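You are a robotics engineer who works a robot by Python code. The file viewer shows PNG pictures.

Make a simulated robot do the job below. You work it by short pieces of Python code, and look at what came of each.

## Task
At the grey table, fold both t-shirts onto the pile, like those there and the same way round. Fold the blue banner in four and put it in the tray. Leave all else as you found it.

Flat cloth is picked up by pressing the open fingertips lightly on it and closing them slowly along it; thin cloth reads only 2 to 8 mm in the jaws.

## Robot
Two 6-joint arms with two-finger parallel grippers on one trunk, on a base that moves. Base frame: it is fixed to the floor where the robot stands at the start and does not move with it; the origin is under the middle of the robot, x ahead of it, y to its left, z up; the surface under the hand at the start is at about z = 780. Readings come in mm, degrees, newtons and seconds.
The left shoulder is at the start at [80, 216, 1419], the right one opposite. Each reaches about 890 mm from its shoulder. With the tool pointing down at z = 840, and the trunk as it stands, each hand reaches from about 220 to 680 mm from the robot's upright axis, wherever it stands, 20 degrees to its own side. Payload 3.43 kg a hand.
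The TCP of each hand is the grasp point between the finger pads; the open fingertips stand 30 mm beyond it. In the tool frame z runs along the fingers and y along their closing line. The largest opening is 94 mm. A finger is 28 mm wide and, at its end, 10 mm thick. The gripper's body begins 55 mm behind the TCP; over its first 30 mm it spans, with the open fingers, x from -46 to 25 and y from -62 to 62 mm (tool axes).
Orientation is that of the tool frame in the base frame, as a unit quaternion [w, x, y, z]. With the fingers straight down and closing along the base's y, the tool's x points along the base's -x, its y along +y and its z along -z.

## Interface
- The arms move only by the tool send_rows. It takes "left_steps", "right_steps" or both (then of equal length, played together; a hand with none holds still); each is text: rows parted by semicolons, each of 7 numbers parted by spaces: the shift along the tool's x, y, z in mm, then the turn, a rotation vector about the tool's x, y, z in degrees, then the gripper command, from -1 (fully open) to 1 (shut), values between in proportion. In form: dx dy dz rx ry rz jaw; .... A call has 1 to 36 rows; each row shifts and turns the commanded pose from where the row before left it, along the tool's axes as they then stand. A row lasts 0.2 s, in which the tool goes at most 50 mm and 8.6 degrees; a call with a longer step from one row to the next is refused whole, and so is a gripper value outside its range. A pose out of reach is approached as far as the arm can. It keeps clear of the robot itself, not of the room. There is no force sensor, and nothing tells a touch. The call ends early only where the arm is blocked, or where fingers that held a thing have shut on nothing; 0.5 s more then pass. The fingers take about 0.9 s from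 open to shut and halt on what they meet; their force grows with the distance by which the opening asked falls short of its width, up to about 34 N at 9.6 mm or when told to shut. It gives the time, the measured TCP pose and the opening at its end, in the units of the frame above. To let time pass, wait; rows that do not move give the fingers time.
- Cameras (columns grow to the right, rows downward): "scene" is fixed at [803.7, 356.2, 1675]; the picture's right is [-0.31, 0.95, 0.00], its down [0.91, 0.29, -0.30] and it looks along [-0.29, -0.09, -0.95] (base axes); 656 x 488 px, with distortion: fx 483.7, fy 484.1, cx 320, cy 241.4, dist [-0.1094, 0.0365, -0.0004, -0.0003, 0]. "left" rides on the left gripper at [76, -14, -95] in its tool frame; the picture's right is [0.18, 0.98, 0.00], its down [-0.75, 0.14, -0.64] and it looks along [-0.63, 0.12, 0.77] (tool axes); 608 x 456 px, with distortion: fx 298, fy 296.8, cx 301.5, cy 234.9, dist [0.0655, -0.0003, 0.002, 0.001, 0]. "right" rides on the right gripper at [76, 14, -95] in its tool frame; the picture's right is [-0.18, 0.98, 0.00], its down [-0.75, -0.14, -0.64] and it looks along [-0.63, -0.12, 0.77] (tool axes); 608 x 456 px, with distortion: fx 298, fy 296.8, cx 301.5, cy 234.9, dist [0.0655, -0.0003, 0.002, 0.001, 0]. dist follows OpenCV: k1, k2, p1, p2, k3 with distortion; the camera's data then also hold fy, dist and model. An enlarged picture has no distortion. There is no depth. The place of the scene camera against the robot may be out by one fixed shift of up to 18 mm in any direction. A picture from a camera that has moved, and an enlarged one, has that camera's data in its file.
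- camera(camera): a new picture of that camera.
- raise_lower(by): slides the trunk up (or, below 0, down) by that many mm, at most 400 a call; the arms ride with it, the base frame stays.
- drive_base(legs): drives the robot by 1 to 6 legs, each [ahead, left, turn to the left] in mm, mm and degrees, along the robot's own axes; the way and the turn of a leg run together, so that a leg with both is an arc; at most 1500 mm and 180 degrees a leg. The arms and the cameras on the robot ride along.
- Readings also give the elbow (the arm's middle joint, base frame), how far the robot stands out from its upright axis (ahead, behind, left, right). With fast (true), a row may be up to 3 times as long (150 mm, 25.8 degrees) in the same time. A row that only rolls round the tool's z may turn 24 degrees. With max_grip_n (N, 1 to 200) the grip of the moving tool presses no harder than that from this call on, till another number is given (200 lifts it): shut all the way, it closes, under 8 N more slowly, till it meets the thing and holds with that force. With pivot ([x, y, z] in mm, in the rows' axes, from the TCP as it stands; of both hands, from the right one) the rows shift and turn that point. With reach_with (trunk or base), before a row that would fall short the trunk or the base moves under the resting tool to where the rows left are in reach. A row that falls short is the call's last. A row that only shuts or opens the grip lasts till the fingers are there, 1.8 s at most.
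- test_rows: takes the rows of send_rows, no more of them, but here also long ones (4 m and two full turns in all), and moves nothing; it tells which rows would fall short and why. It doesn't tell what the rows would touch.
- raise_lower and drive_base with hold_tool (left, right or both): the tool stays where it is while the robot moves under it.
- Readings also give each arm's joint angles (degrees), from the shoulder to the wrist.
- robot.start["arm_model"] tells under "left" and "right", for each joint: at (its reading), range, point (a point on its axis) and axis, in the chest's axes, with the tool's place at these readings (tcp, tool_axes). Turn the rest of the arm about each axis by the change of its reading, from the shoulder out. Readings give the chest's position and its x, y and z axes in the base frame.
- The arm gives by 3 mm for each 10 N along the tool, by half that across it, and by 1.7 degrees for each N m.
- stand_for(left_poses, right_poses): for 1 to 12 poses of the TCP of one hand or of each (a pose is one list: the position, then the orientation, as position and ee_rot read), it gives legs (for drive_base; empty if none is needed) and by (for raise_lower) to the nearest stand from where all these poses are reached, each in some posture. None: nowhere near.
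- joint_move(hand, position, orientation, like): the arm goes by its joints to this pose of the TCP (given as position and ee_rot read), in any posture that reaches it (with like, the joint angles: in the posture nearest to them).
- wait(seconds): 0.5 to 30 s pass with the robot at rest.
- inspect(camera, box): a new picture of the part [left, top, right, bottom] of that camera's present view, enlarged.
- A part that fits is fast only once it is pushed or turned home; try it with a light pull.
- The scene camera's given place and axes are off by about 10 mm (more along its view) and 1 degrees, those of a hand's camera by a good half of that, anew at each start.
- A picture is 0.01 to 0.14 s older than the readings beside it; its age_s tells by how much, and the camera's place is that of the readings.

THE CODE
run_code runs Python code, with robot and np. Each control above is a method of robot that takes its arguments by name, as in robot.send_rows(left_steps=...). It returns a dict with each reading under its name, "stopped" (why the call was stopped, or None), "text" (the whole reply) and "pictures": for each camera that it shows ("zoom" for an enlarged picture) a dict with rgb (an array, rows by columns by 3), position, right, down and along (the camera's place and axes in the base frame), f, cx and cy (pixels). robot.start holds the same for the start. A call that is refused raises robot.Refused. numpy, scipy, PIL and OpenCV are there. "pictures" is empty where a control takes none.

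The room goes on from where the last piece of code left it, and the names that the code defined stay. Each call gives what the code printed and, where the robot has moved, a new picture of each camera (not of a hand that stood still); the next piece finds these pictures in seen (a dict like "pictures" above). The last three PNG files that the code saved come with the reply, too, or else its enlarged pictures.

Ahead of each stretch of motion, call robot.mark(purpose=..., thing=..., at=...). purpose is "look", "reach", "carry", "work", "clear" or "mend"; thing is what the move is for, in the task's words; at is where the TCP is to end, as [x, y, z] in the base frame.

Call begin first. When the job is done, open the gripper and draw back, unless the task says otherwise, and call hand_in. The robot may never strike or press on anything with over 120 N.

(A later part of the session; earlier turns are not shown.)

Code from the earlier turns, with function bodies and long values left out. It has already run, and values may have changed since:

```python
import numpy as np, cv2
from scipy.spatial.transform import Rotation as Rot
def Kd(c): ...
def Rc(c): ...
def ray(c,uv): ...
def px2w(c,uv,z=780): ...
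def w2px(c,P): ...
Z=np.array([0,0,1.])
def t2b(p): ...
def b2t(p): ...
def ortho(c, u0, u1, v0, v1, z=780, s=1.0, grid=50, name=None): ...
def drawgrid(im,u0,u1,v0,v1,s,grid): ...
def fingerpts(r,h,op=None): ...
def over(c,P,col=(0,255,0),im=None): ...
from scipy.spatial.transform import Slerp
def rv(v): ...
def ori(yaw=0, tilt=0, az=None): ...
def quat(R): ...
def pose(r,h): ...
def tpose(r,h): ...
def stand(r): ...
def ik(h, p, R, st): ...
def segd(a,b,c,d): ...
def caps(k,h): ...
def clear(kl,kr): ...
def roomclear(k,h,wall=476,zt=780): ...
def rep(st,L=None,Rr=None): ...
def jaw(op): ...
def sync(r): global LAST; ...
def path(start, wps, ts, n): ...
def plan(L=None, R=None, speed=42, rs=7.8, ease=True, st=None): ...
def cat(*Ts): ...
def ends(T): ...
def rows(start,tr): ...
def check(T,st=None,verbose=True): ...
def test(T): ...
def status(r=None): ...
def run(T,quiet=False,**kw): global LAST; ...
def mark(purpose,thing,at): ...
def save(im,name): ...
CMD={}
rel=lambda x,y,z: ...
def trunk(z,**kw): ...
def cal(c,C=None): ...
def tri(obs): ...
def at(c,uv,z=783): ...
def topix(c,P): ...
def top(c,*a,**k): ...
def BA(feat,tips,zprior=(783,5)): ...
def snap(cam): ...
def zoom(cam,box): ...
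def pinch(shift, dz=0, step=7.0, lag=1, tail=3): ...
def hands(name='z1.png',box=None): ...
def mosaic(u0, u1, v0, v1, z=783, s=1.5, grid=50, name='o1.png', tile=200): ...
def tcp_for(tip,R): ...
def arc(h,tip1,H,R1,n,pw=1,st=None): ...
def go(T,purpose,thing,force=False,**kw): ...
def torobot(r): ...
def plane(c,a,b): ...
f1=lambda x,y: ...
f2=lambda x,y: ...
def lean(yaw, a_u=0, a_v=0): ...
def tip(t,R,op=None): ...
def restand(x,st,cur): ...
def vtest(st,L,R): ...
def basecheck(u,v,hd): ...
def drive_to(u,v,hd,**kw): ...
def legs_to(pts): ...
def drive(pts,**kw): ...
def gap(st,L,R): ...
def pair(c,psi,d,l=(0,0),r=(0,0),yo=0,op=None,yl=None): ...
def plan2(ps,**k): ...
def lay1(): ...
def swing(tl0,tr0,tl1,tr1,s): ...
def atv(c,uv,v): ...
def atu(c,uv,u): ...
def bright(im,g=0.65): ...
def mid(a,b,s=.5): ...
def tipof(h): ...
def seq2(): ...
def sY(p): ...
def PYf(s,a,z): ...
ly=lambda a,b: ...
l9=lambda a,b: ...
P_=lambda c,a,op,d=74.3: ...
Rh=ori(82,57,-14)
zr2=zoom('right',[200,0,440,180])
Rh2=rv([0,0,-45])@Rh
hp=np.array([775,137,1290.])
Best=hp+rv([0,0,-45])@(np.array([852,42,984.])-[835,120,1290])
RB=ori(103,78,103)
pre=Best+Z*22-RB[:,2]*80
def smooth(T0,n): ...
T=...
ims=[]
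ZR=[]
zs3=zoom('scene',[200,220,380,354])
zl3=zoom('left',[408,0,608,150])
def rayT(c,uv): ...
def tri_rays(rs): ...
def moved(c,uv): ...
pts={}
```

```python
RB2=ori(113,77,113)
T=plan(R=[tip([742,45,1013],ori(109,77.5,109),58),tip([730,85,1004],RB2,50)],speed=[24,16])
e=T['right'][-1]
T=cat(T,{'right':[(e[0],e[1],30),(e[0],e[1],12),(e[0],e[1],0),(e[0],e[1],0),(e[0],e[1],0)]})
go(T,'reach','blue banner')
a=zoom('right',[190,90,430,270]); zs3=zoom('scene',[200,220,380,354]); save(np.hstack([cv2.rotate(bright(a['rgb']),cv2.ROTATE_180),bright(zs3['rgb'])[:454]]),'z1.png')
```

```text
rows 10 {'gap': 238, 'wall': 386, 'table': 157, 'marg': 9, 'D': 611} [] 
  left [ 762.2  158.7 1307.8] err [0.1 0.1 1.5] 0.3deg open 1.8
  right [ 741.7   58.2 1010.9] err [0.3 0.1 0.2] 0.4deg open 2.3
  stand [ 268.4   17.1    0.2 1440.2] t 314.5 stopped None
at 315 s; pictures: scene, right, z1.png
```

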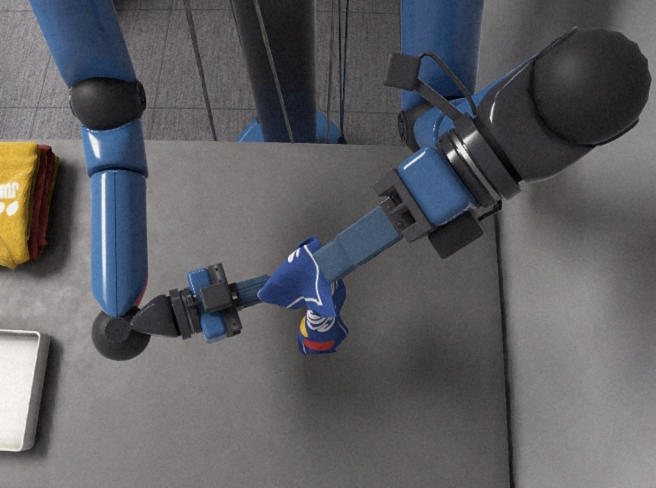

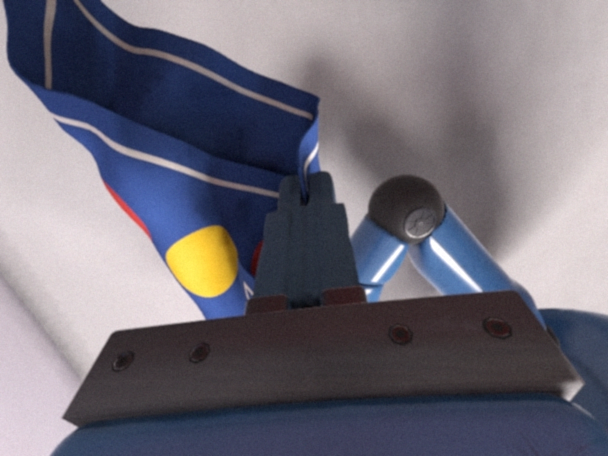

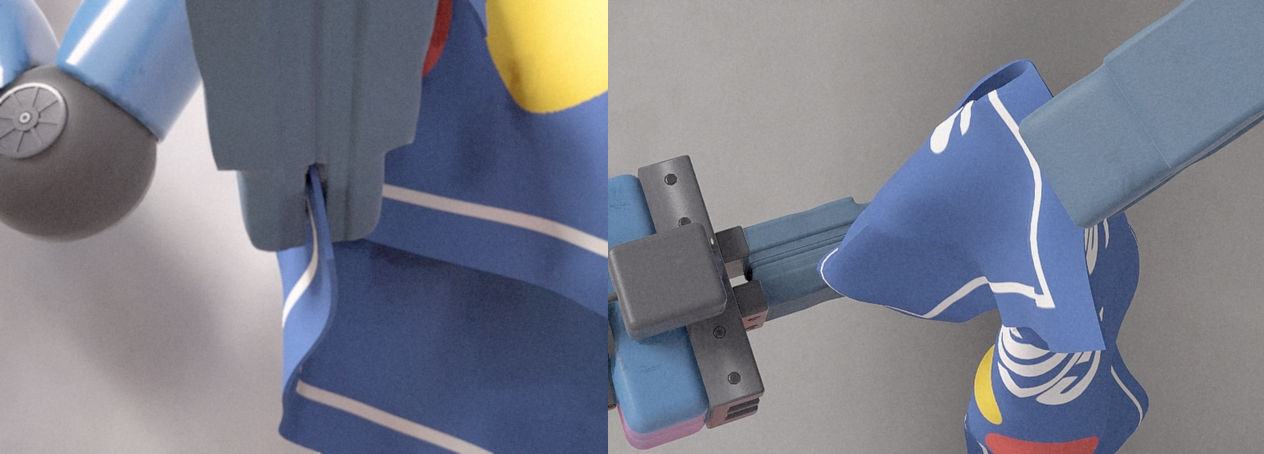

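```python
R30=ori(90,32,0)
Lm=tip([790,150,1215],mid(CMD['left'][1],ori(90,42,0),0.5),0); Rm=tip([770,-50,1022],mid(CMD['right'][1],ori(90,42,0),0.5),0)
Le=tip([820,168,1085],R30,0); Re=tip([820,-132,1085],R30,0)
T=smooth(plan(L=[Lm,Le],R=[Rm,Re]),20)
print([round(np.linalg.norm((a[0]+30*a[1][:,2])-(b[0]+30*b[1][:,2]))) for a,b in zip(T['left'],T['right'])])
print([round(np.degrees(Rot.from_matrix(a[1].T@b[1]).magnitude()),1) for a,b in zip(T['right'],T['right'][1:])])
check(T); test(T);
```

```text
[294, 293, 293, 293, 291, 290, 287, 284, 281, 279, 277, 277, 278, 280, 284, 289, 293, 296, 298, 300]
[np.float64(1.3), np.float64(2.0), np.float64(2.9), np.float64(4.0), np.float64(5.1), np.float64(6.2), np.float64(7.1), np.float64(7.8), np.float64(8.1), np.float64(8.1), np.float64(7.8), np.float64(7.1), np.float64(6.2), np.float64(5.1), np.float64(4.0), np.float64(2.9), np.float64(2.0), np.float64(1.3), np.float64(1.0)]
rows 20 {'gap': 151, 'wall': 121, 'table': 159, 'marg': 0, 'D': 608} [(0, 'left', [12, 26, 135, 61, -115, 76], 334), (1, 'left', [12, 26, 135, 60, -115, 76], 332), (2, 'left', [12, 25, 135, 59, -115, 76], 329)] [(3, 'left', [11, 25, 136, 57, -115, 77], 325)]
every row is in reach
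at 315 s; pictures: scene
```

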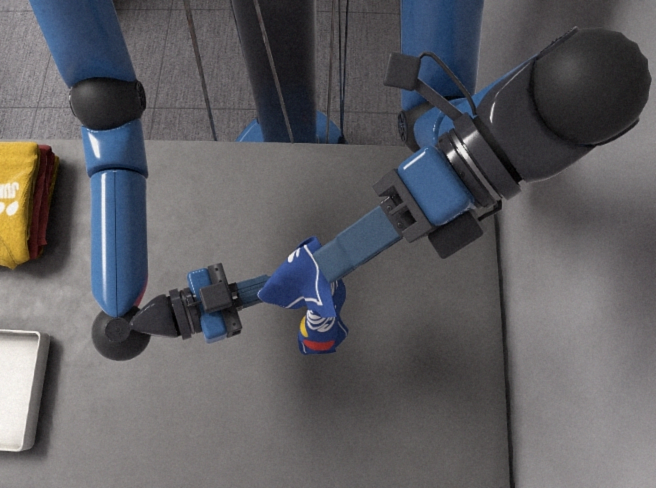

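```python
go(T,'work','blue banner')
zs3=zoom('scene',[130,210,430,434]); save(bright(zs3['rgb']),'z1.png')
```

```text
rows 20 {'gap': 151, 'wall': 121, 'table': 159, 'marg': 0, 'D': 608} [(0, 'left', [12, 26, 135, 61, -115, 76], 334), (1, 'left', [12, 26, 135, 60, -115, 76], 332), (2, 'left', [12, 25, 135, 59, -115, 76], 329)] [(3, 'left', [11, 25, 136, 57, -115, 77], 325)]
  left [ 803.5  168.2 1111.9] err [-0.6  0.2  1.5] 0.4deg open 1.8
  right [ 803.6 -132.5 1111.1] err [-0.5 -0.5  0.7] 0.4deg open 2.3
  stand [ 268.3   17.1    0.2 1440.2] t 319.0 stopped None
at 319 s; pictures: scene, right, left, z1.png
```

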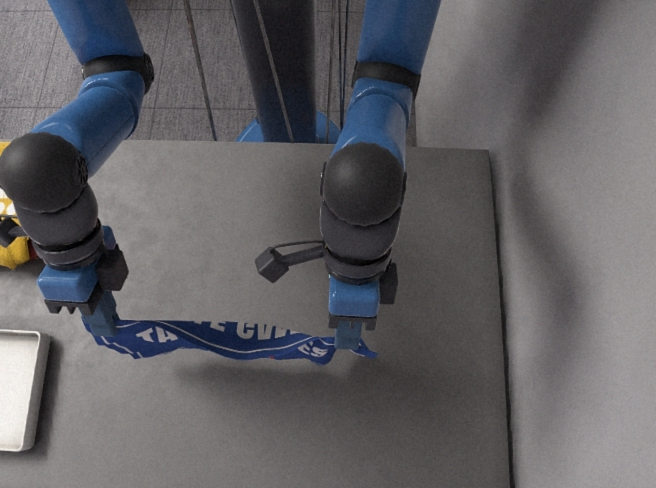

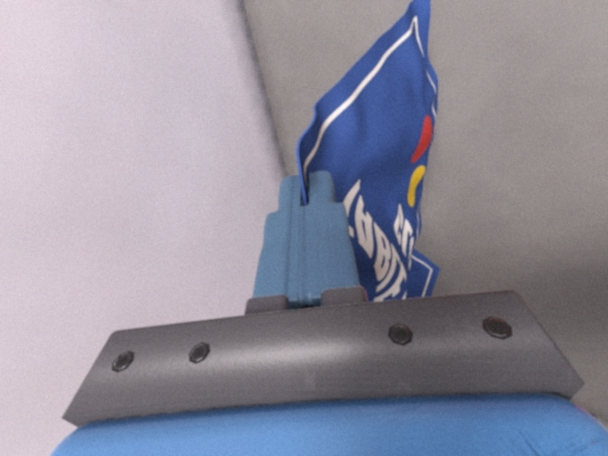

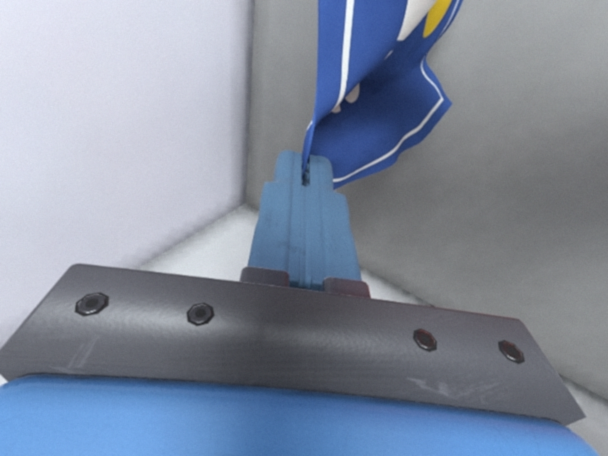

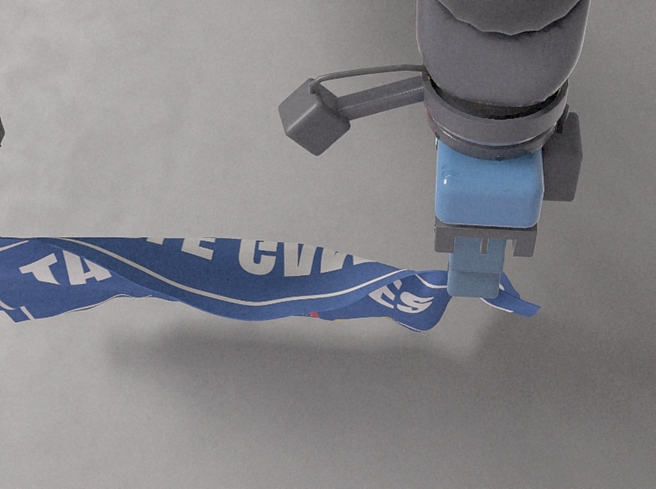

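```python
Lc=snap('left'); Rc_=snap('right'); S=snap('scene')
zs4=zoom('scene',[70,250,390,400]); save(bright(zs4['rgb']),'z1.png')
a=zoom('left',[280,0,520,180]); b=zoom('right',[280,0,520,180]); c=zoom('right',[300,160,500,310]); save(np.hstack([bright(a['rgb']),bright(b['rgb']),bright(c['rgb'])]),'z2.png')
print('D',tri([(Lc,(451,103)),(Rc_,(438,268))]))
for uv in [(150,292),(270,321),(350,306),(400,281)]:
    print(min([tri([(zs3,uv),(Lc,q)]) for q in [(318,y) for y in range(-150,120,3)]],key=lambda r:np.abs(r[1]).sum()))
```

```text
D (array([799. , 172.6, 819.5]), [[1.2, 0.4], [-0.9, -0.2]])
(array([ 831.4,   33.4, 1109.4]), [[81.4, -2.4], [-10318.0, -9850.0]])
(array([ 846.8,   60.4, 1069. ]), [[16.2, 2.0], [7.4, -61.0]])
(array([ 835.6,   97.8, 1075.4]), [[0.1, -0.1], [-0.0, -0.4]])
(array([ 820.8,  126.6, 1087.9]), [[0.2, -0.2], [-0.1, -0.5]])
at 321 s; pictures: z1.png, z2.png
```

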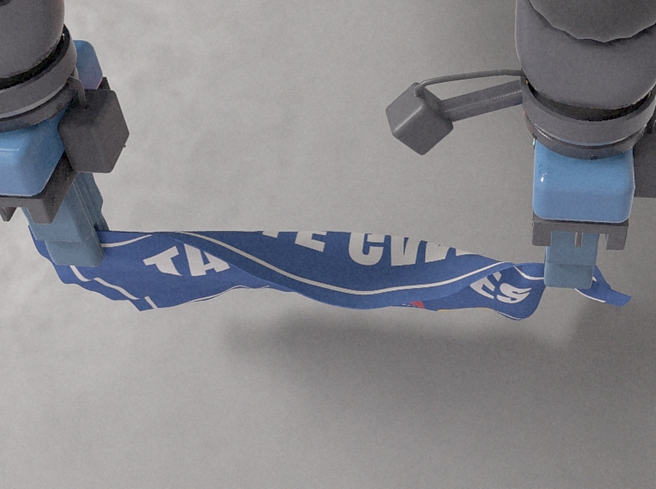

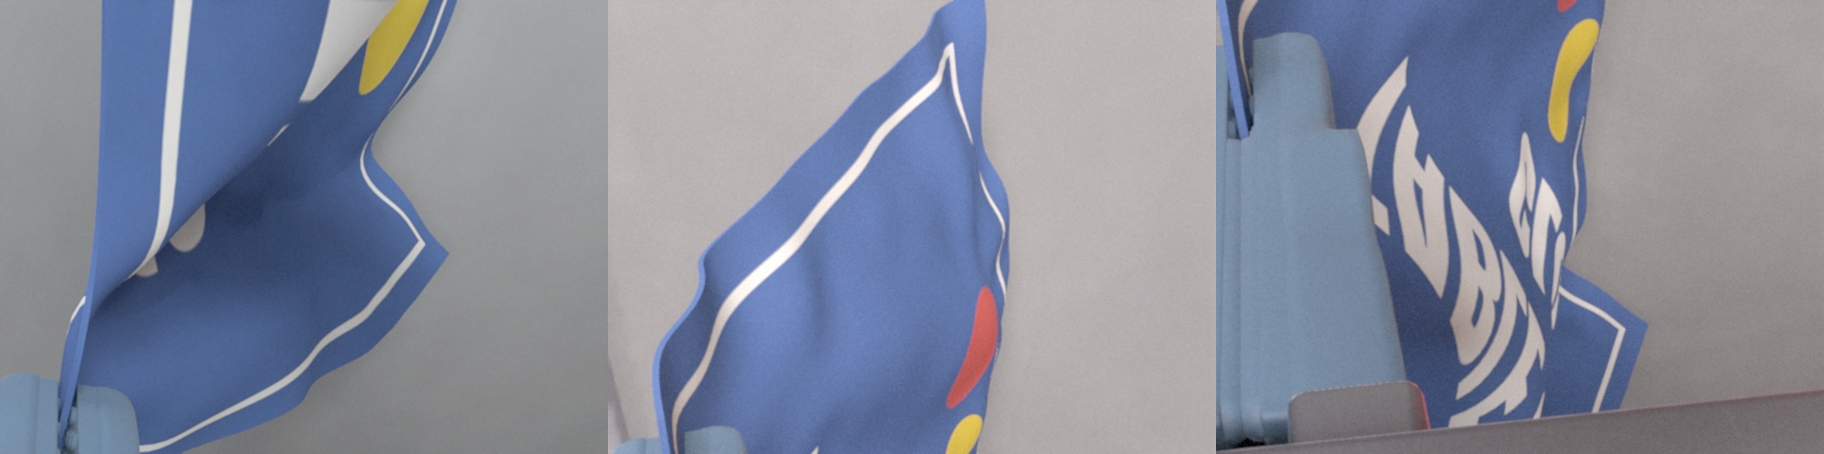

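```python
vL,vR=179,-143
def both(u,z,R,vl=None,vr=None,op=0): return tip([u,vL if vl is None else vl,z],R,op),tip([u,vR if vr is None else vr,z],R,op)
ps=[both(812,1068,ori(90,31,0)),both(780,1035,ori(90,29,0)),both(680,950,ori(90,22,0)),both(585,880,ori(90,15,0))]
T=plan2(ps,speed=[8,16,24,22])
go(T,'work','blue banner')
im=mosaic(540,860,-240,280,z=783,s=2,grid=50,name='o1.png',tile=200)
```

```text
rows 17 {'gap': 162, 'wall': 149, 'table': 167, 'marg': 13, 'D': 388} [] 
  left [578.  179.6 910.5] err [0.7 0.6 1.5] 0.4deg open 1.8
  right [ 576.7 -142.6  909.8] err [-0.6  0.4  0.8] 0.5deg open 2.3
  stand [ 267.7   17.1    0.2 1440.2] t 325.3 stopped None
at 325 s; pictures: scene, right, left, o1.png
```

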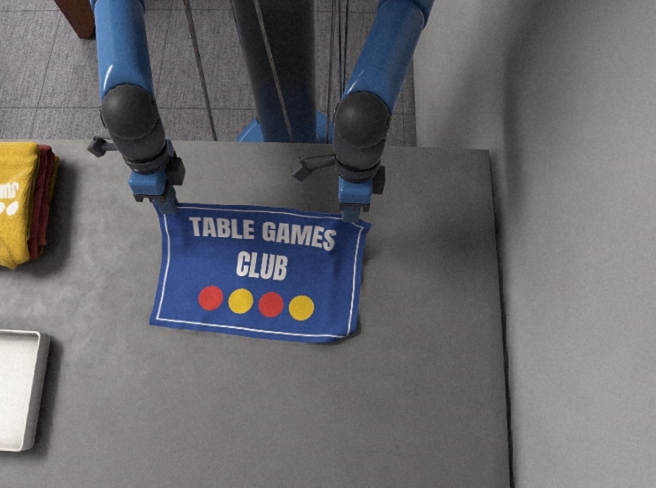

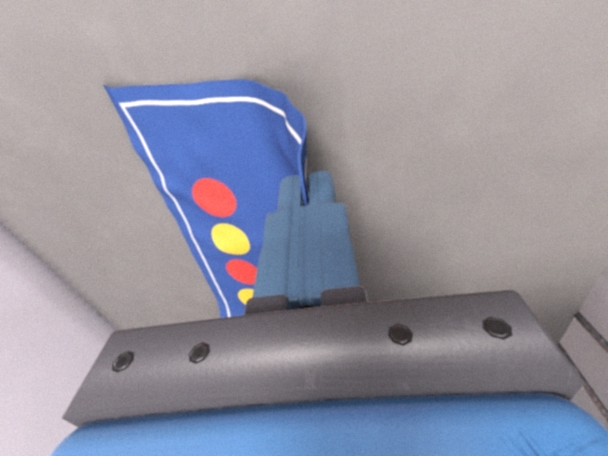

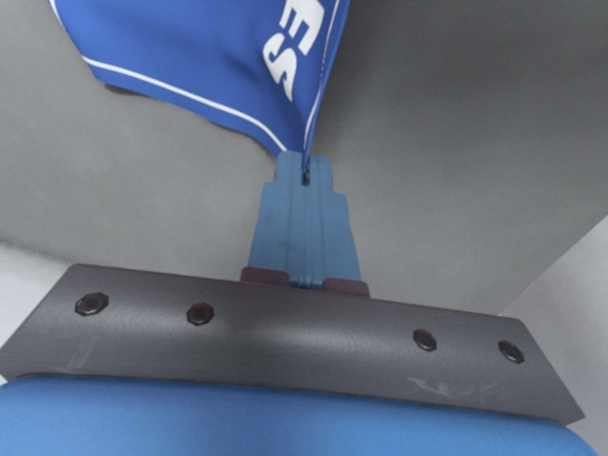

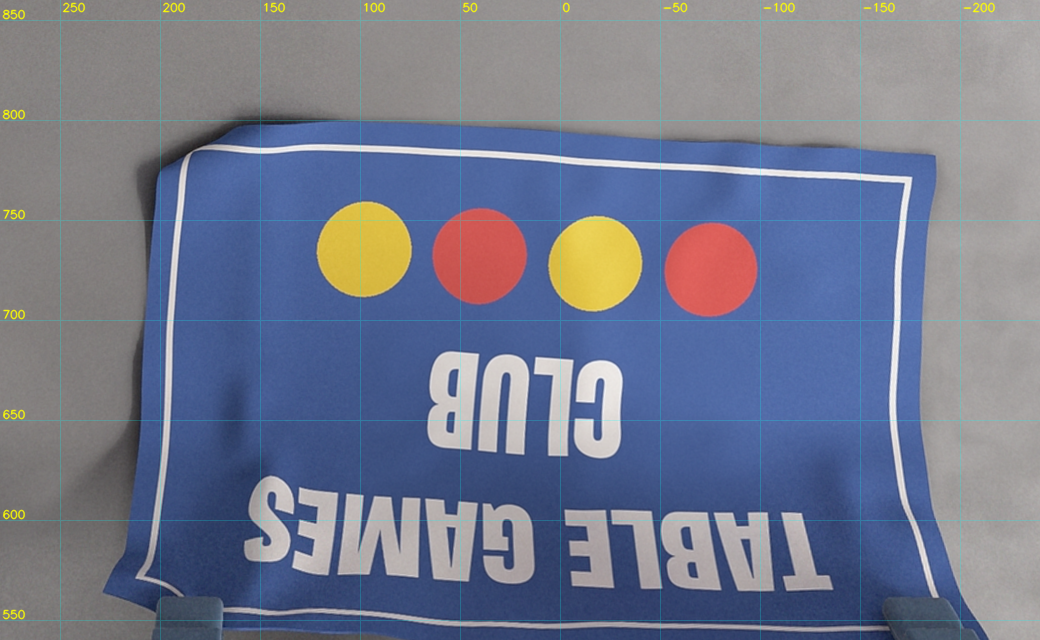

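```python
zs5=zoom('scene',[305,300,385,360]); a=zoom('left',[40,30,180,135]); save(np.hstack([bright(zs5['rgb'])[:454],bright(a['rgb'])]),'z1.png')
Lc=snap('left'); Rc_=snap('right')
print('C',tri([(Rc_,(105,86)),(snap('scene'),(149.5,324))]))
```

```text
C (array([ 780.2, -187.3,  778.2]), [[-1.6, -1.2], [0.6, -0.2]])
at 325 s; pictures: z1.png
```

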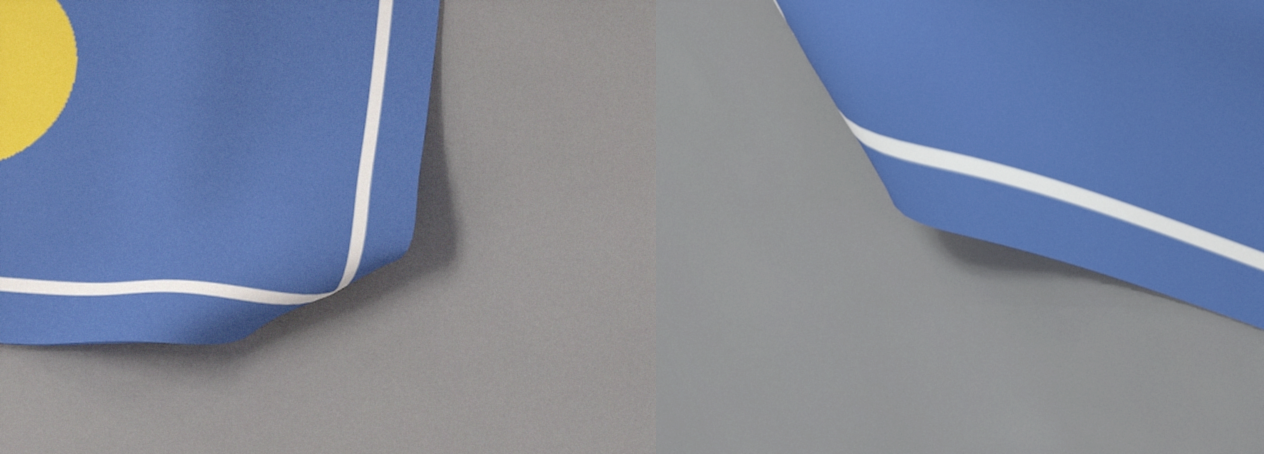

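```python
ps=[both(535,866,ori(90,8,0),vL-8,vR-8)]
T=plan2(ps,speed=20)
go(T,'work','blue banner')
im=mosaic(490,820,-240,280,z=782,s=2,grid=50,name='o1.png',tile=200)
```

```text
rows 3 {'gap': 172, 'wall': 132, 'table': 162, 'marg': 21, 'D': 381} [] 
  left [530.7 171.7 897.2] err [-0.1  0.7  1.5] 0.4deg open 1.8
  right [ 530.1 -150.6  896.4] err [-0.7  0.4  0.7] 0.5deg open 2.3
  stand [ 268.1   17.1    0.2 1440.2] t 326.5 stopped None
at 327 s; pictures: scene, right, left, o1.png
```

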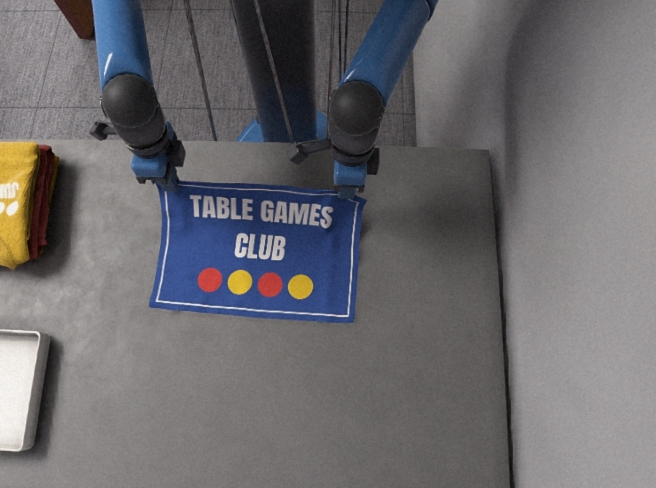

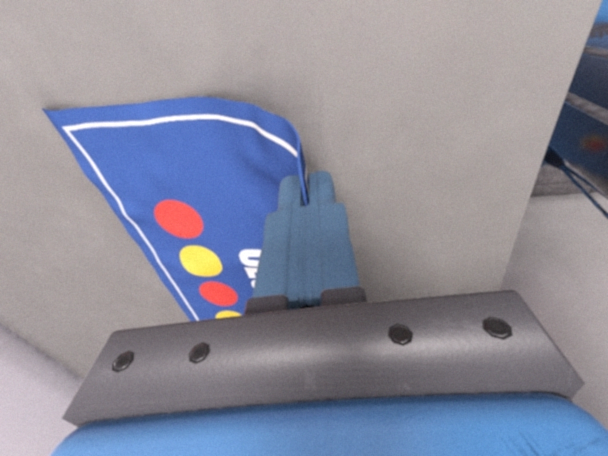

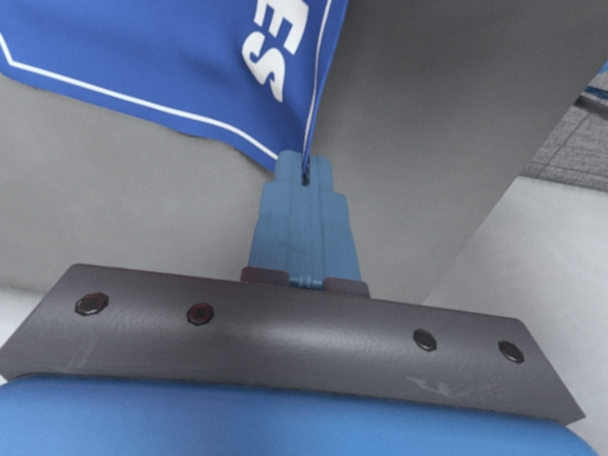

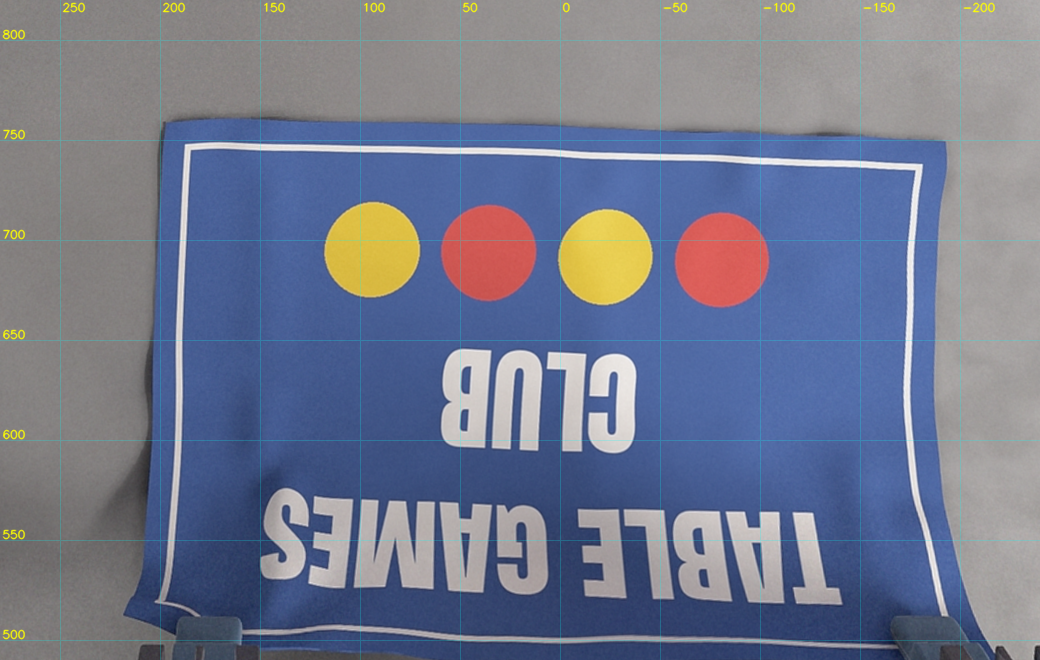

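```python
def two(uL,vl,uR,vr,z,R,op=0): return tip([uL,vl,z],R,op),tip([uR,vr,z],R,op)
ps=[two(615,163,607,-159,892,ori(89,0)),two(688,159,676,-163,852,ori(89,13,180)),two(741,157.5,728,-164.5,800,ori(89,24,180))]
T=plan2(ps,speed=[22,24,18])
go(T,'work','blue banner')
im=mosaic(570,800,-240,250,z=786,s=2,grid=50,name='o1.png',tile=200)
zl,zr=hands('z1.png')
```

```text
rows 13 {'gap': 173, 'wall': 146, 'table': 75, 'marg': 5, 'D': 653} [] 
  left [753.4 157.9 828.5] err [0.2 0.4 1.1] 0.2deg open 1.8
  right [ 739.4 -165.   828.1] err [-0.8 -0.5  0.7] 0.2deg open 2.3
  stand [ 267.5   17.1    0.2 1440.2] t 329.9 stopped None
at 330 s; pictures: scene, right, left, o1.png, z1.png
```

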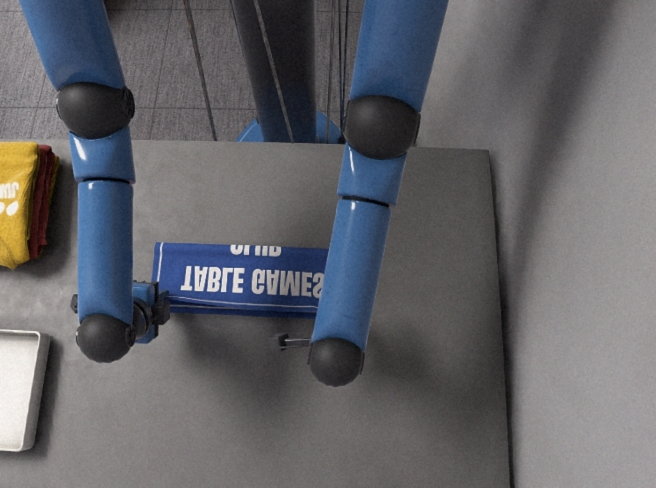

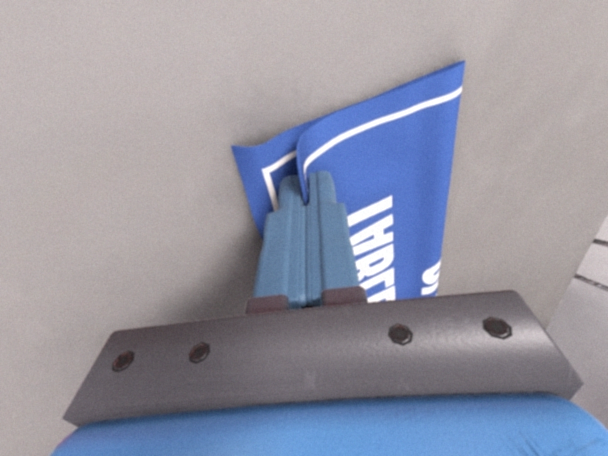

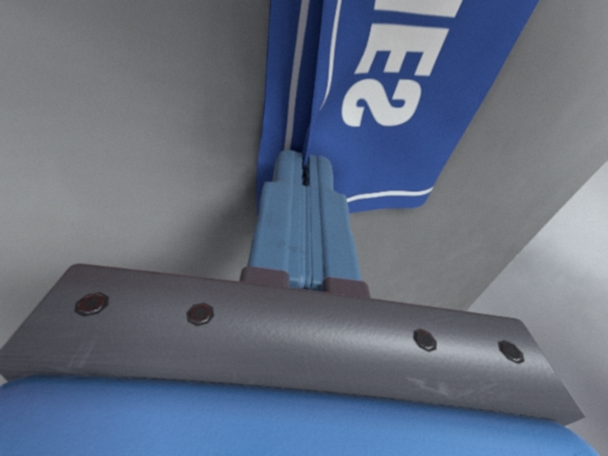

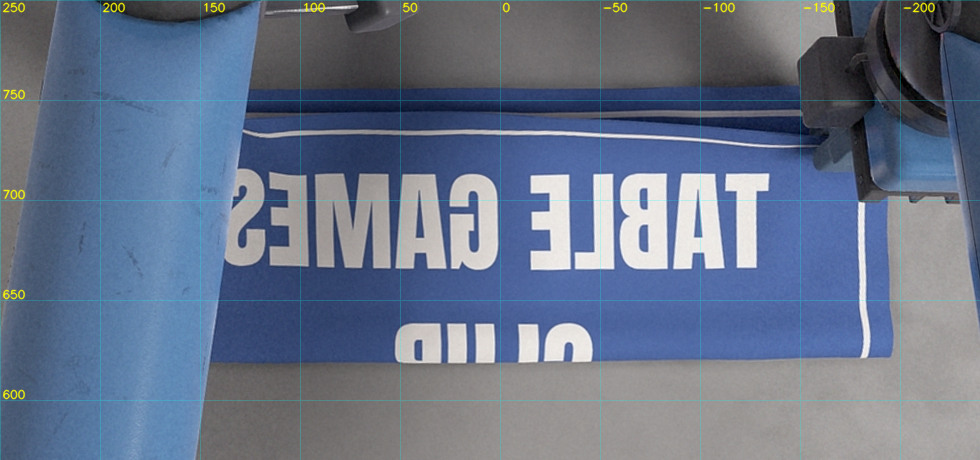

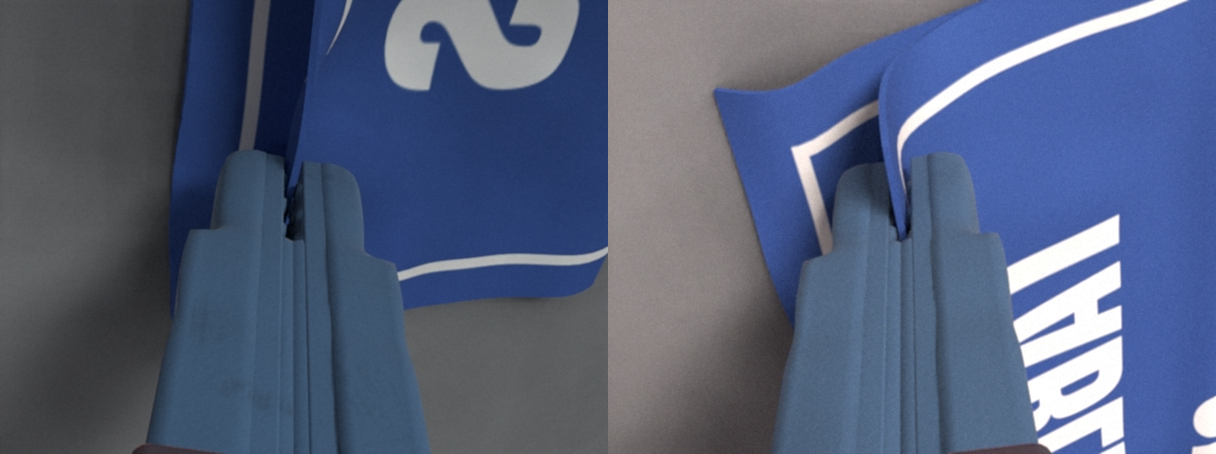

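```python
Rf=ori(89,24,180)
T1=plan2([two(742,157.5,729,-164,795,Rf,0)],speed=10)
e=ends(T1); T2={h:[(e[h][0],e[h][1],o) for o in (14,24,24)] for h in e}
st_=ends(T2)
RL=ori(0,0)
T3=plan(L=[tip([766,157.5,801],ori(89,22,180),24),tip([775,165,850],ori(70,10,180),30),tip([690,190,880],RL,44)],
        R=[tip([756,-164,801],ori(89,22,180),24),tip([762,-170,850],ori(89,8,180),30),tip([640,-240,950],ori(89,20,0),44)],speed=[14,28,40],st=st_)
T=cat(T1,T2,T3); check(T); test(T)
st2=stand(LAST).copy(); st2[1]=-100
rep(st2,tip([687,190,780],RL),(T['right'][-1][0]-[0,117,0],T['right'][-1][1]))
rep(st2,tip([687,-175,797],ori(0,22,90)),(T['right'][-1][0]-[0,117,0],T['right'][-1][1]))
print(vtest(st2,[tip([687,190,780],RL,40),tip([687,0,950],RL,40),tip([687,-175,797],ori(0,22,90),40)],[(T['right'][-1][0]-[0,117,0],T['right'][-1][1],40)]*3)[:500])
```

```text
rows 18 {'gap': 172, 'wall': 188, 'table': 70, 'marg': 11, 'D': 664} [] 
every row is in reach
 l: ok D550 J[ 12   0  86   0 -85 -12] Ez1078 room[209  83] r: ok D345 J[-11 -21 132  -4 -92  99] Ez1088 room[718 231] gap 319
 l: ok D664 J[-48  31  41 -15 -89  51] Ez1149 room[305  75] r: ok D345 J[-11 -21 132  -4 -92  99] Ez1088 room[718 231] gap 38
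left hand would fall short: row 2 (row 2: joint 5 at its end (1 is at the shoulder); short by 5.0 mm and 0.0 degrees; no clear posture reaches the last pose from here; it does with the base 0.0 mm ahead and -100.0 to the left; it does with the tool turned by [-14.0, -4.0, 0.0] degrees about the base axes; with reach_with the robot looks for a place from which the rows are in reach)
at 330 s; pictures: scene
```

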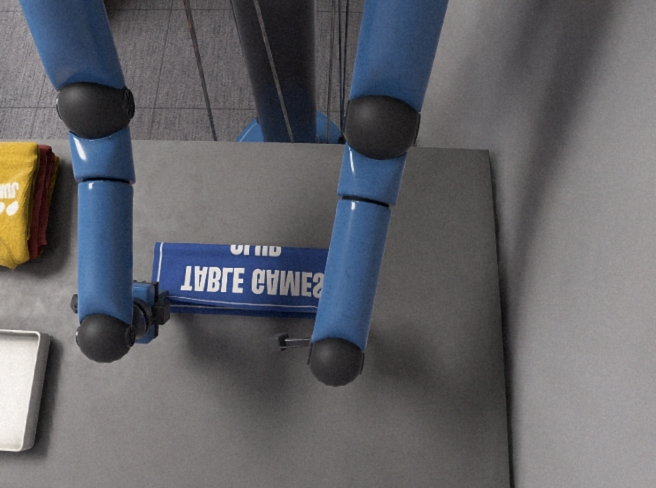

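```python
go(T,'clear','blue banner')
im=mosaic(570,800,-240,250,z=786,s=2,grid=50,name='o1.png',tile=200)
Lc=snap('left'); save(bright(top(Lc,590,800,100,260,z=785,s=4,grid=20)),'z1.png')
```

```text
rows 18 {'gap': 172, 'wall': 188, 'table': 70, 'marg': 11, 'D': 664} [] 
  left [688.7 190.2 911.6] err [-1.3  0.2  1.6] 0.2deg open 42.9
  right [ 628.5 -240.3  978.5] err [-1.2 -0.3  0.3] 0.3deg open 44.3
  stand [ 268.2   17.1    0.2 1440.2] t 335.2 stopped None
at 335 s; pictures: scene, right, left, o1.png, z1.png
```

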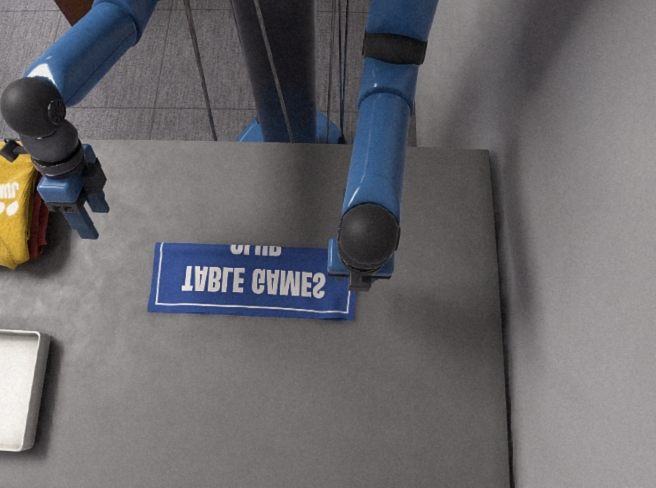

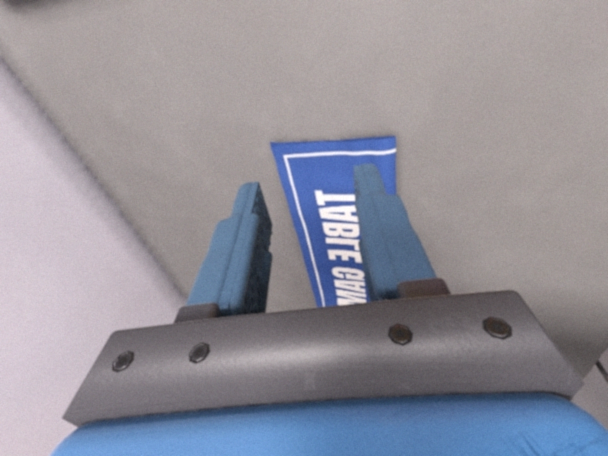

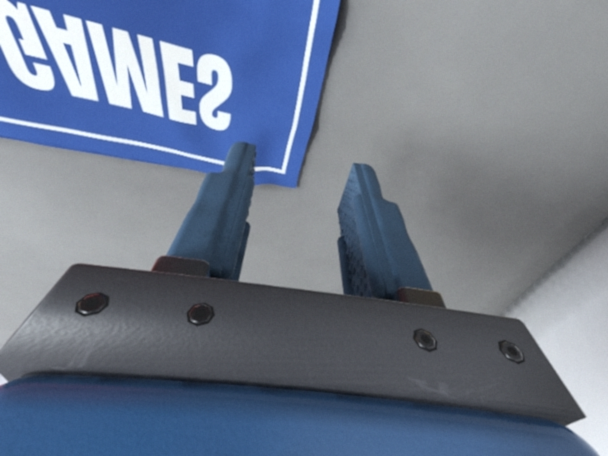

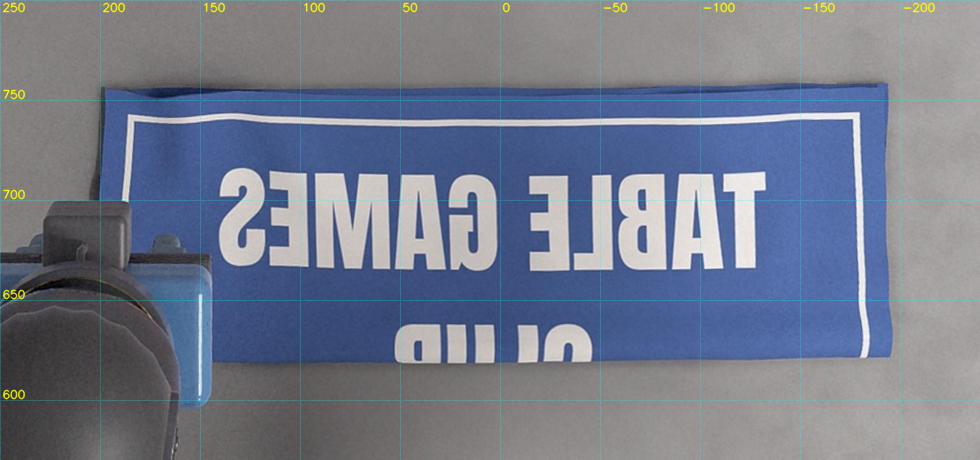

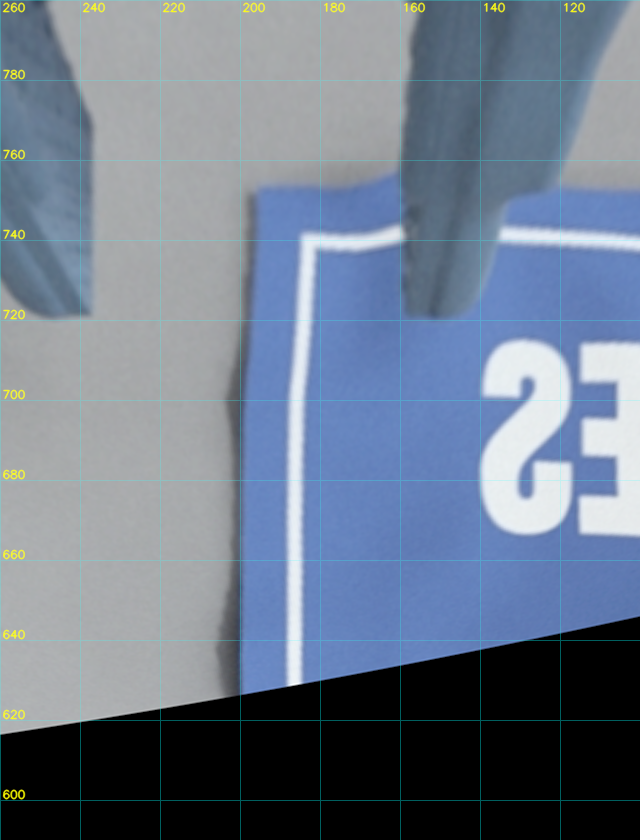

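```python
mark('reach','blue banner',[689,188,810])
drive([[266,-150,0]],hold_tool='left')
RL=lean(0,0,3)
T=plan(L=[tip([689,187,805],RL,43),tip([689,187,780.5],RL,43)],speed=[35,13])
go(T,'reach','blue banner')
zl=zoom('left',[190,60,430,240]); save(bright(zl['rgb']),'z1.png')
```

```text
{'stay': 8, 'leg': 112, 'wall': 176}
  left [688.6 193.3 911.2] err [0. 0. 0.] 0.0deg open 42.9
  right [ 626.3 -406.4  978.6] err [0. 0. 0.] 0.0deg open 44.3
  stand [ 266.3 -148.3    0.1 1440.2] t 339.2 stopped None
rows 5 {'gap': 321, 'wall': 206, 'table': 81, 'marg': 18, 'D': 562} [] 
  left [688.8 187.7 812. ] err [-0.2 -0.9  1.5] 0.3deg open 42.6
  right [ 625.7 -407.7  978.5] err [-0.6 -1.3 -0.1] 0.2deg open 44.3
  stand [ 265.5 -149.9    0.1 1440.2] t 340.7 stopped None
at 341 s; pictures: scene, right, left, z1.png
```

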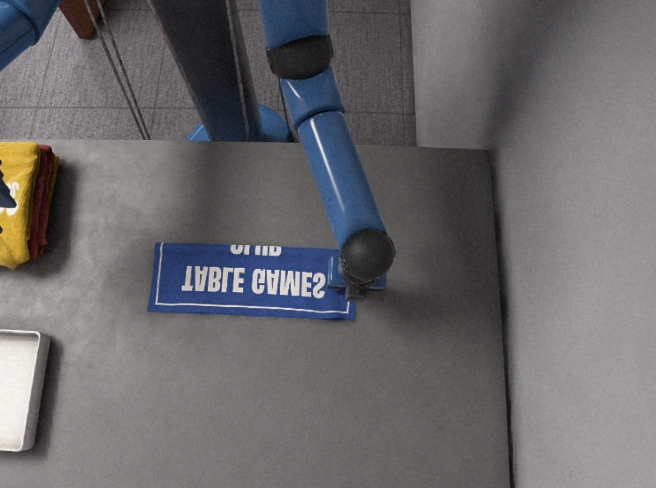

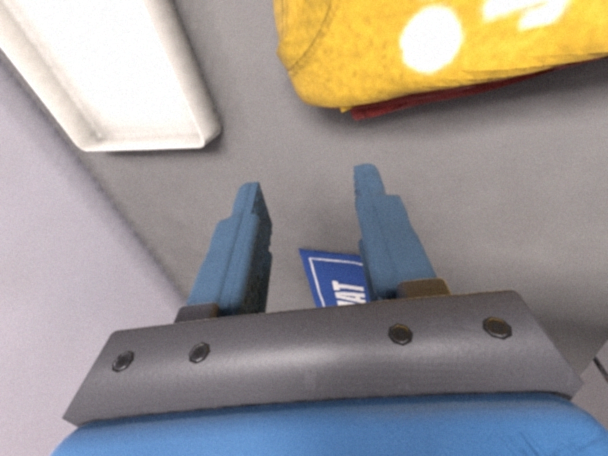

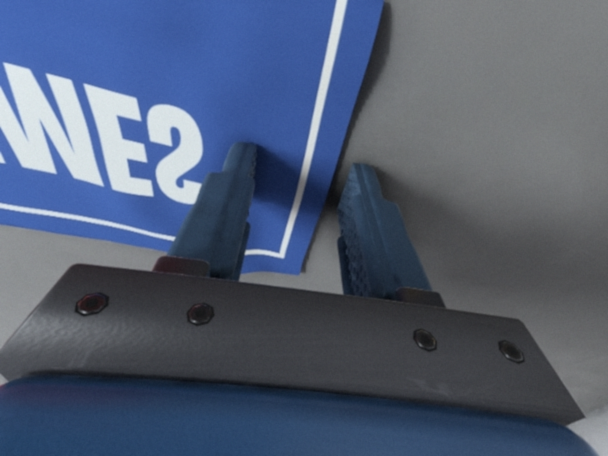

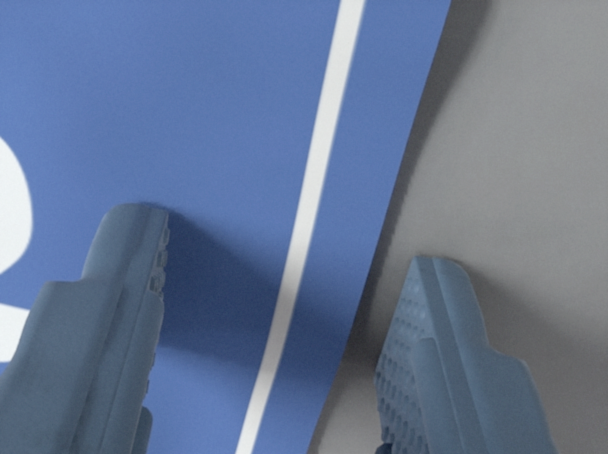

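```python
T=pinch({'left':[0,-21,0]},dz=-0.5,lag=-0.4)
go(T,'reach','blue banner')
zl=zoom('left',[190,60,430,240]); zs=zoom('scene',[290,230,400,330]); save(np.hstack([bright(zl['rgb']),bright(zs['rgb'])[:454]]),'z1.png')
```

```text
rows 10 {'gap': 321, 'wall': 210, 'table': 80, 'marg': 29, 'D': 562} [] 
  left [689.8 167.4 812. ] err [ 0.8 -0.2  2. ] 0.2deg open 6.2
  right [ 625.9 -407.   978.6] err [-0.4 -0.6  0. ] 0.2deg open 44.3
  stand [ 265.8 -149.1    0.1 1440.2] t 342.7 stopped None
at 343 s; pictures: scene, left, z1.png
```

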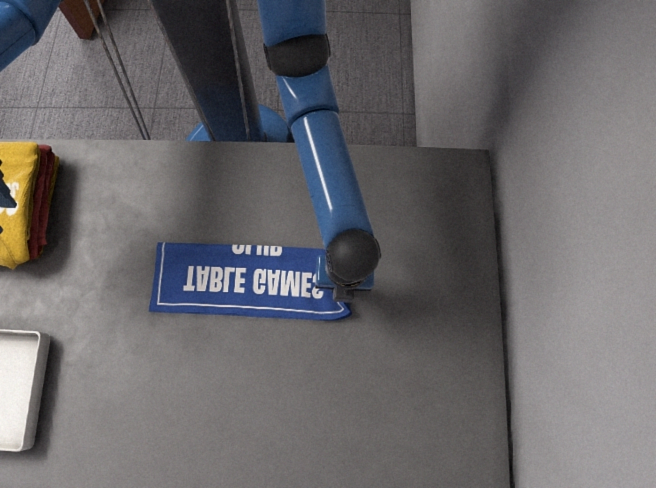

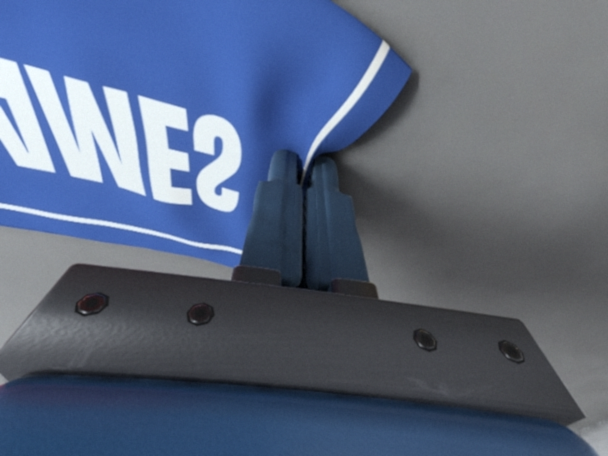

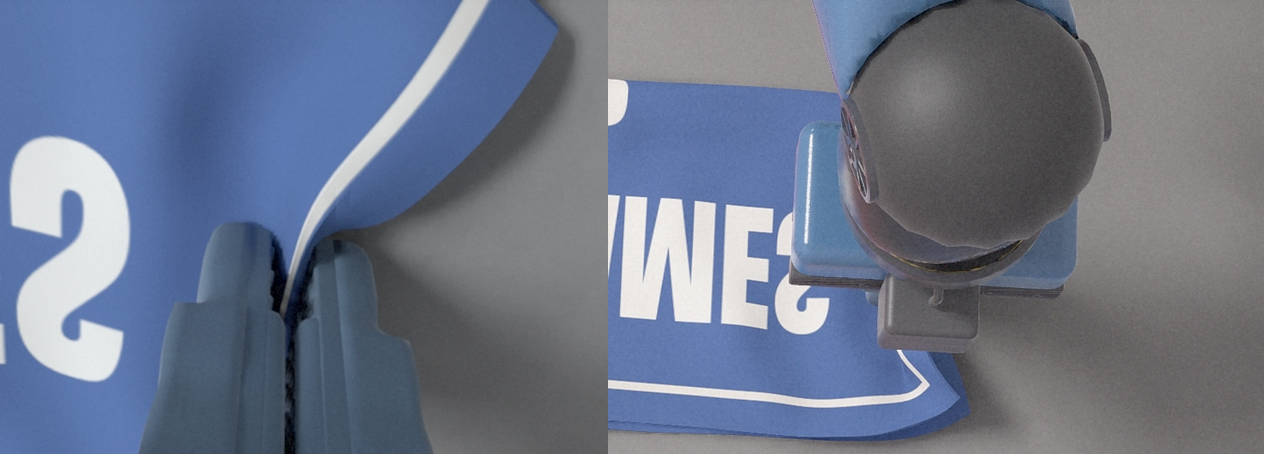

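```python
T=plan(L=[tip([689,150,805],lean(0,0,2),0),tip([689,100,858],lean(0,0,-3),0)],speed=[15,25])
go(T,'work','blue banner')
zl=zoom('left',[190,0,490,225]); zs=zoom('scene',[250,230,380,330]); save(np.hstack([bright(zl['rgb']),bright(zs['rgb'])[:454]]),'z1.png')
```

```text
rows 5 {'gap': 317, 'wall': 234, 'table': 92, 'marg': 16, 'D': 548} [] 
  left [690.4  98.  888. ] err [ 1.4 -0.5  0. ] 0.2deg open 4.7
  right [ 626.2 -406.8  978.5] err [-0.  -0.4 -0.1] 0.0deg open 44.3
  stand [ 266.3 -148.8    0.1 1440.2] t 344.9 stopped None
at 345 s; pictures: scene, left, z1.png
```

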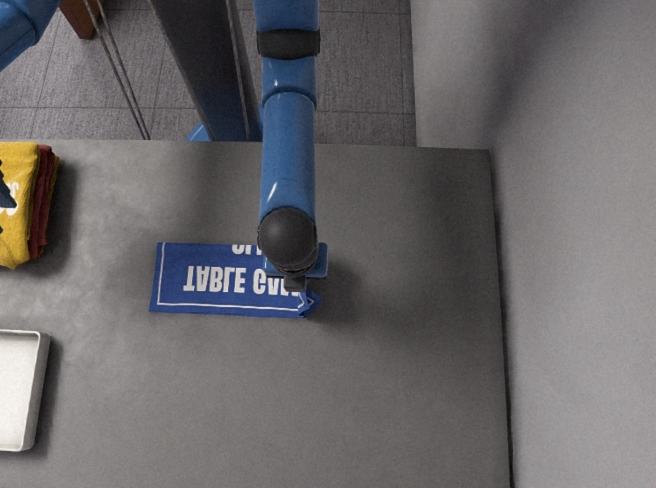

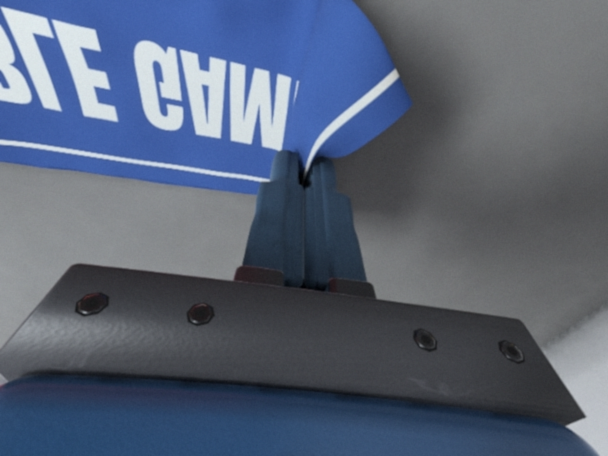

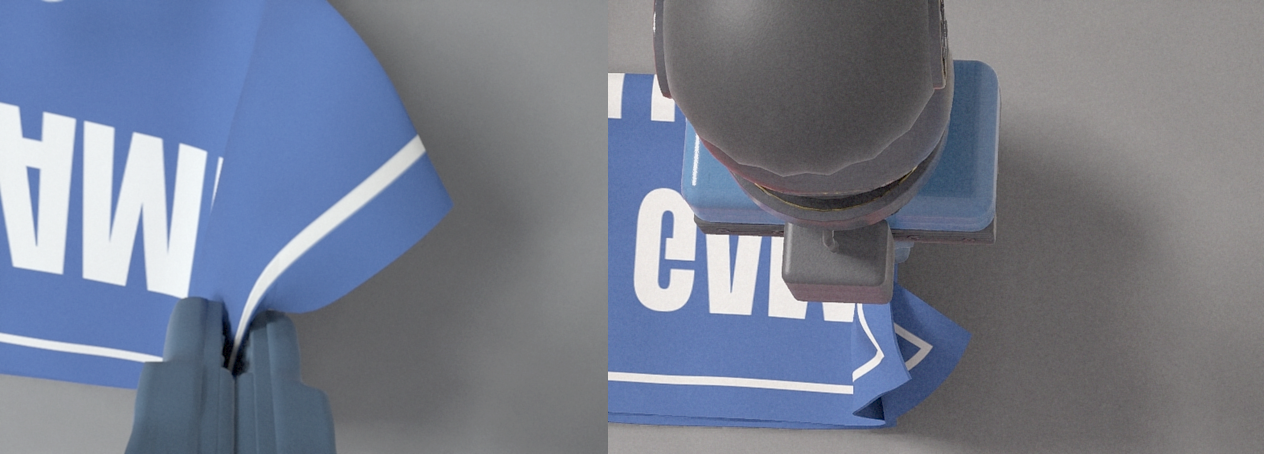

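```python
zs=zoom('scene',[275,260,365,327]); save(bright(cv2.resize(zs['rgb'],None,fx=1.5,fy=1.5,interpolation=cv2.INTER_CUBIC),0.55),'z1.png')
zl=zoom('left',[270,90,390,200]); save(bright(zl['rgb'],0.55),'z2.png')
print([at(zs,(338,296),z) for z in (783,810,840,860)])
print(topix(zs,tipof('left')))
```

```text
[array([720.6, 135.4, 783. ]), array([724.9, 135.4, 810. ]), array([729.7, 135.4, 840. ]), array([732.9, 135.4, 860. ])]
[199.58344682 110.21282319]
at 345 s; pictures: z1.png, z2.png
```

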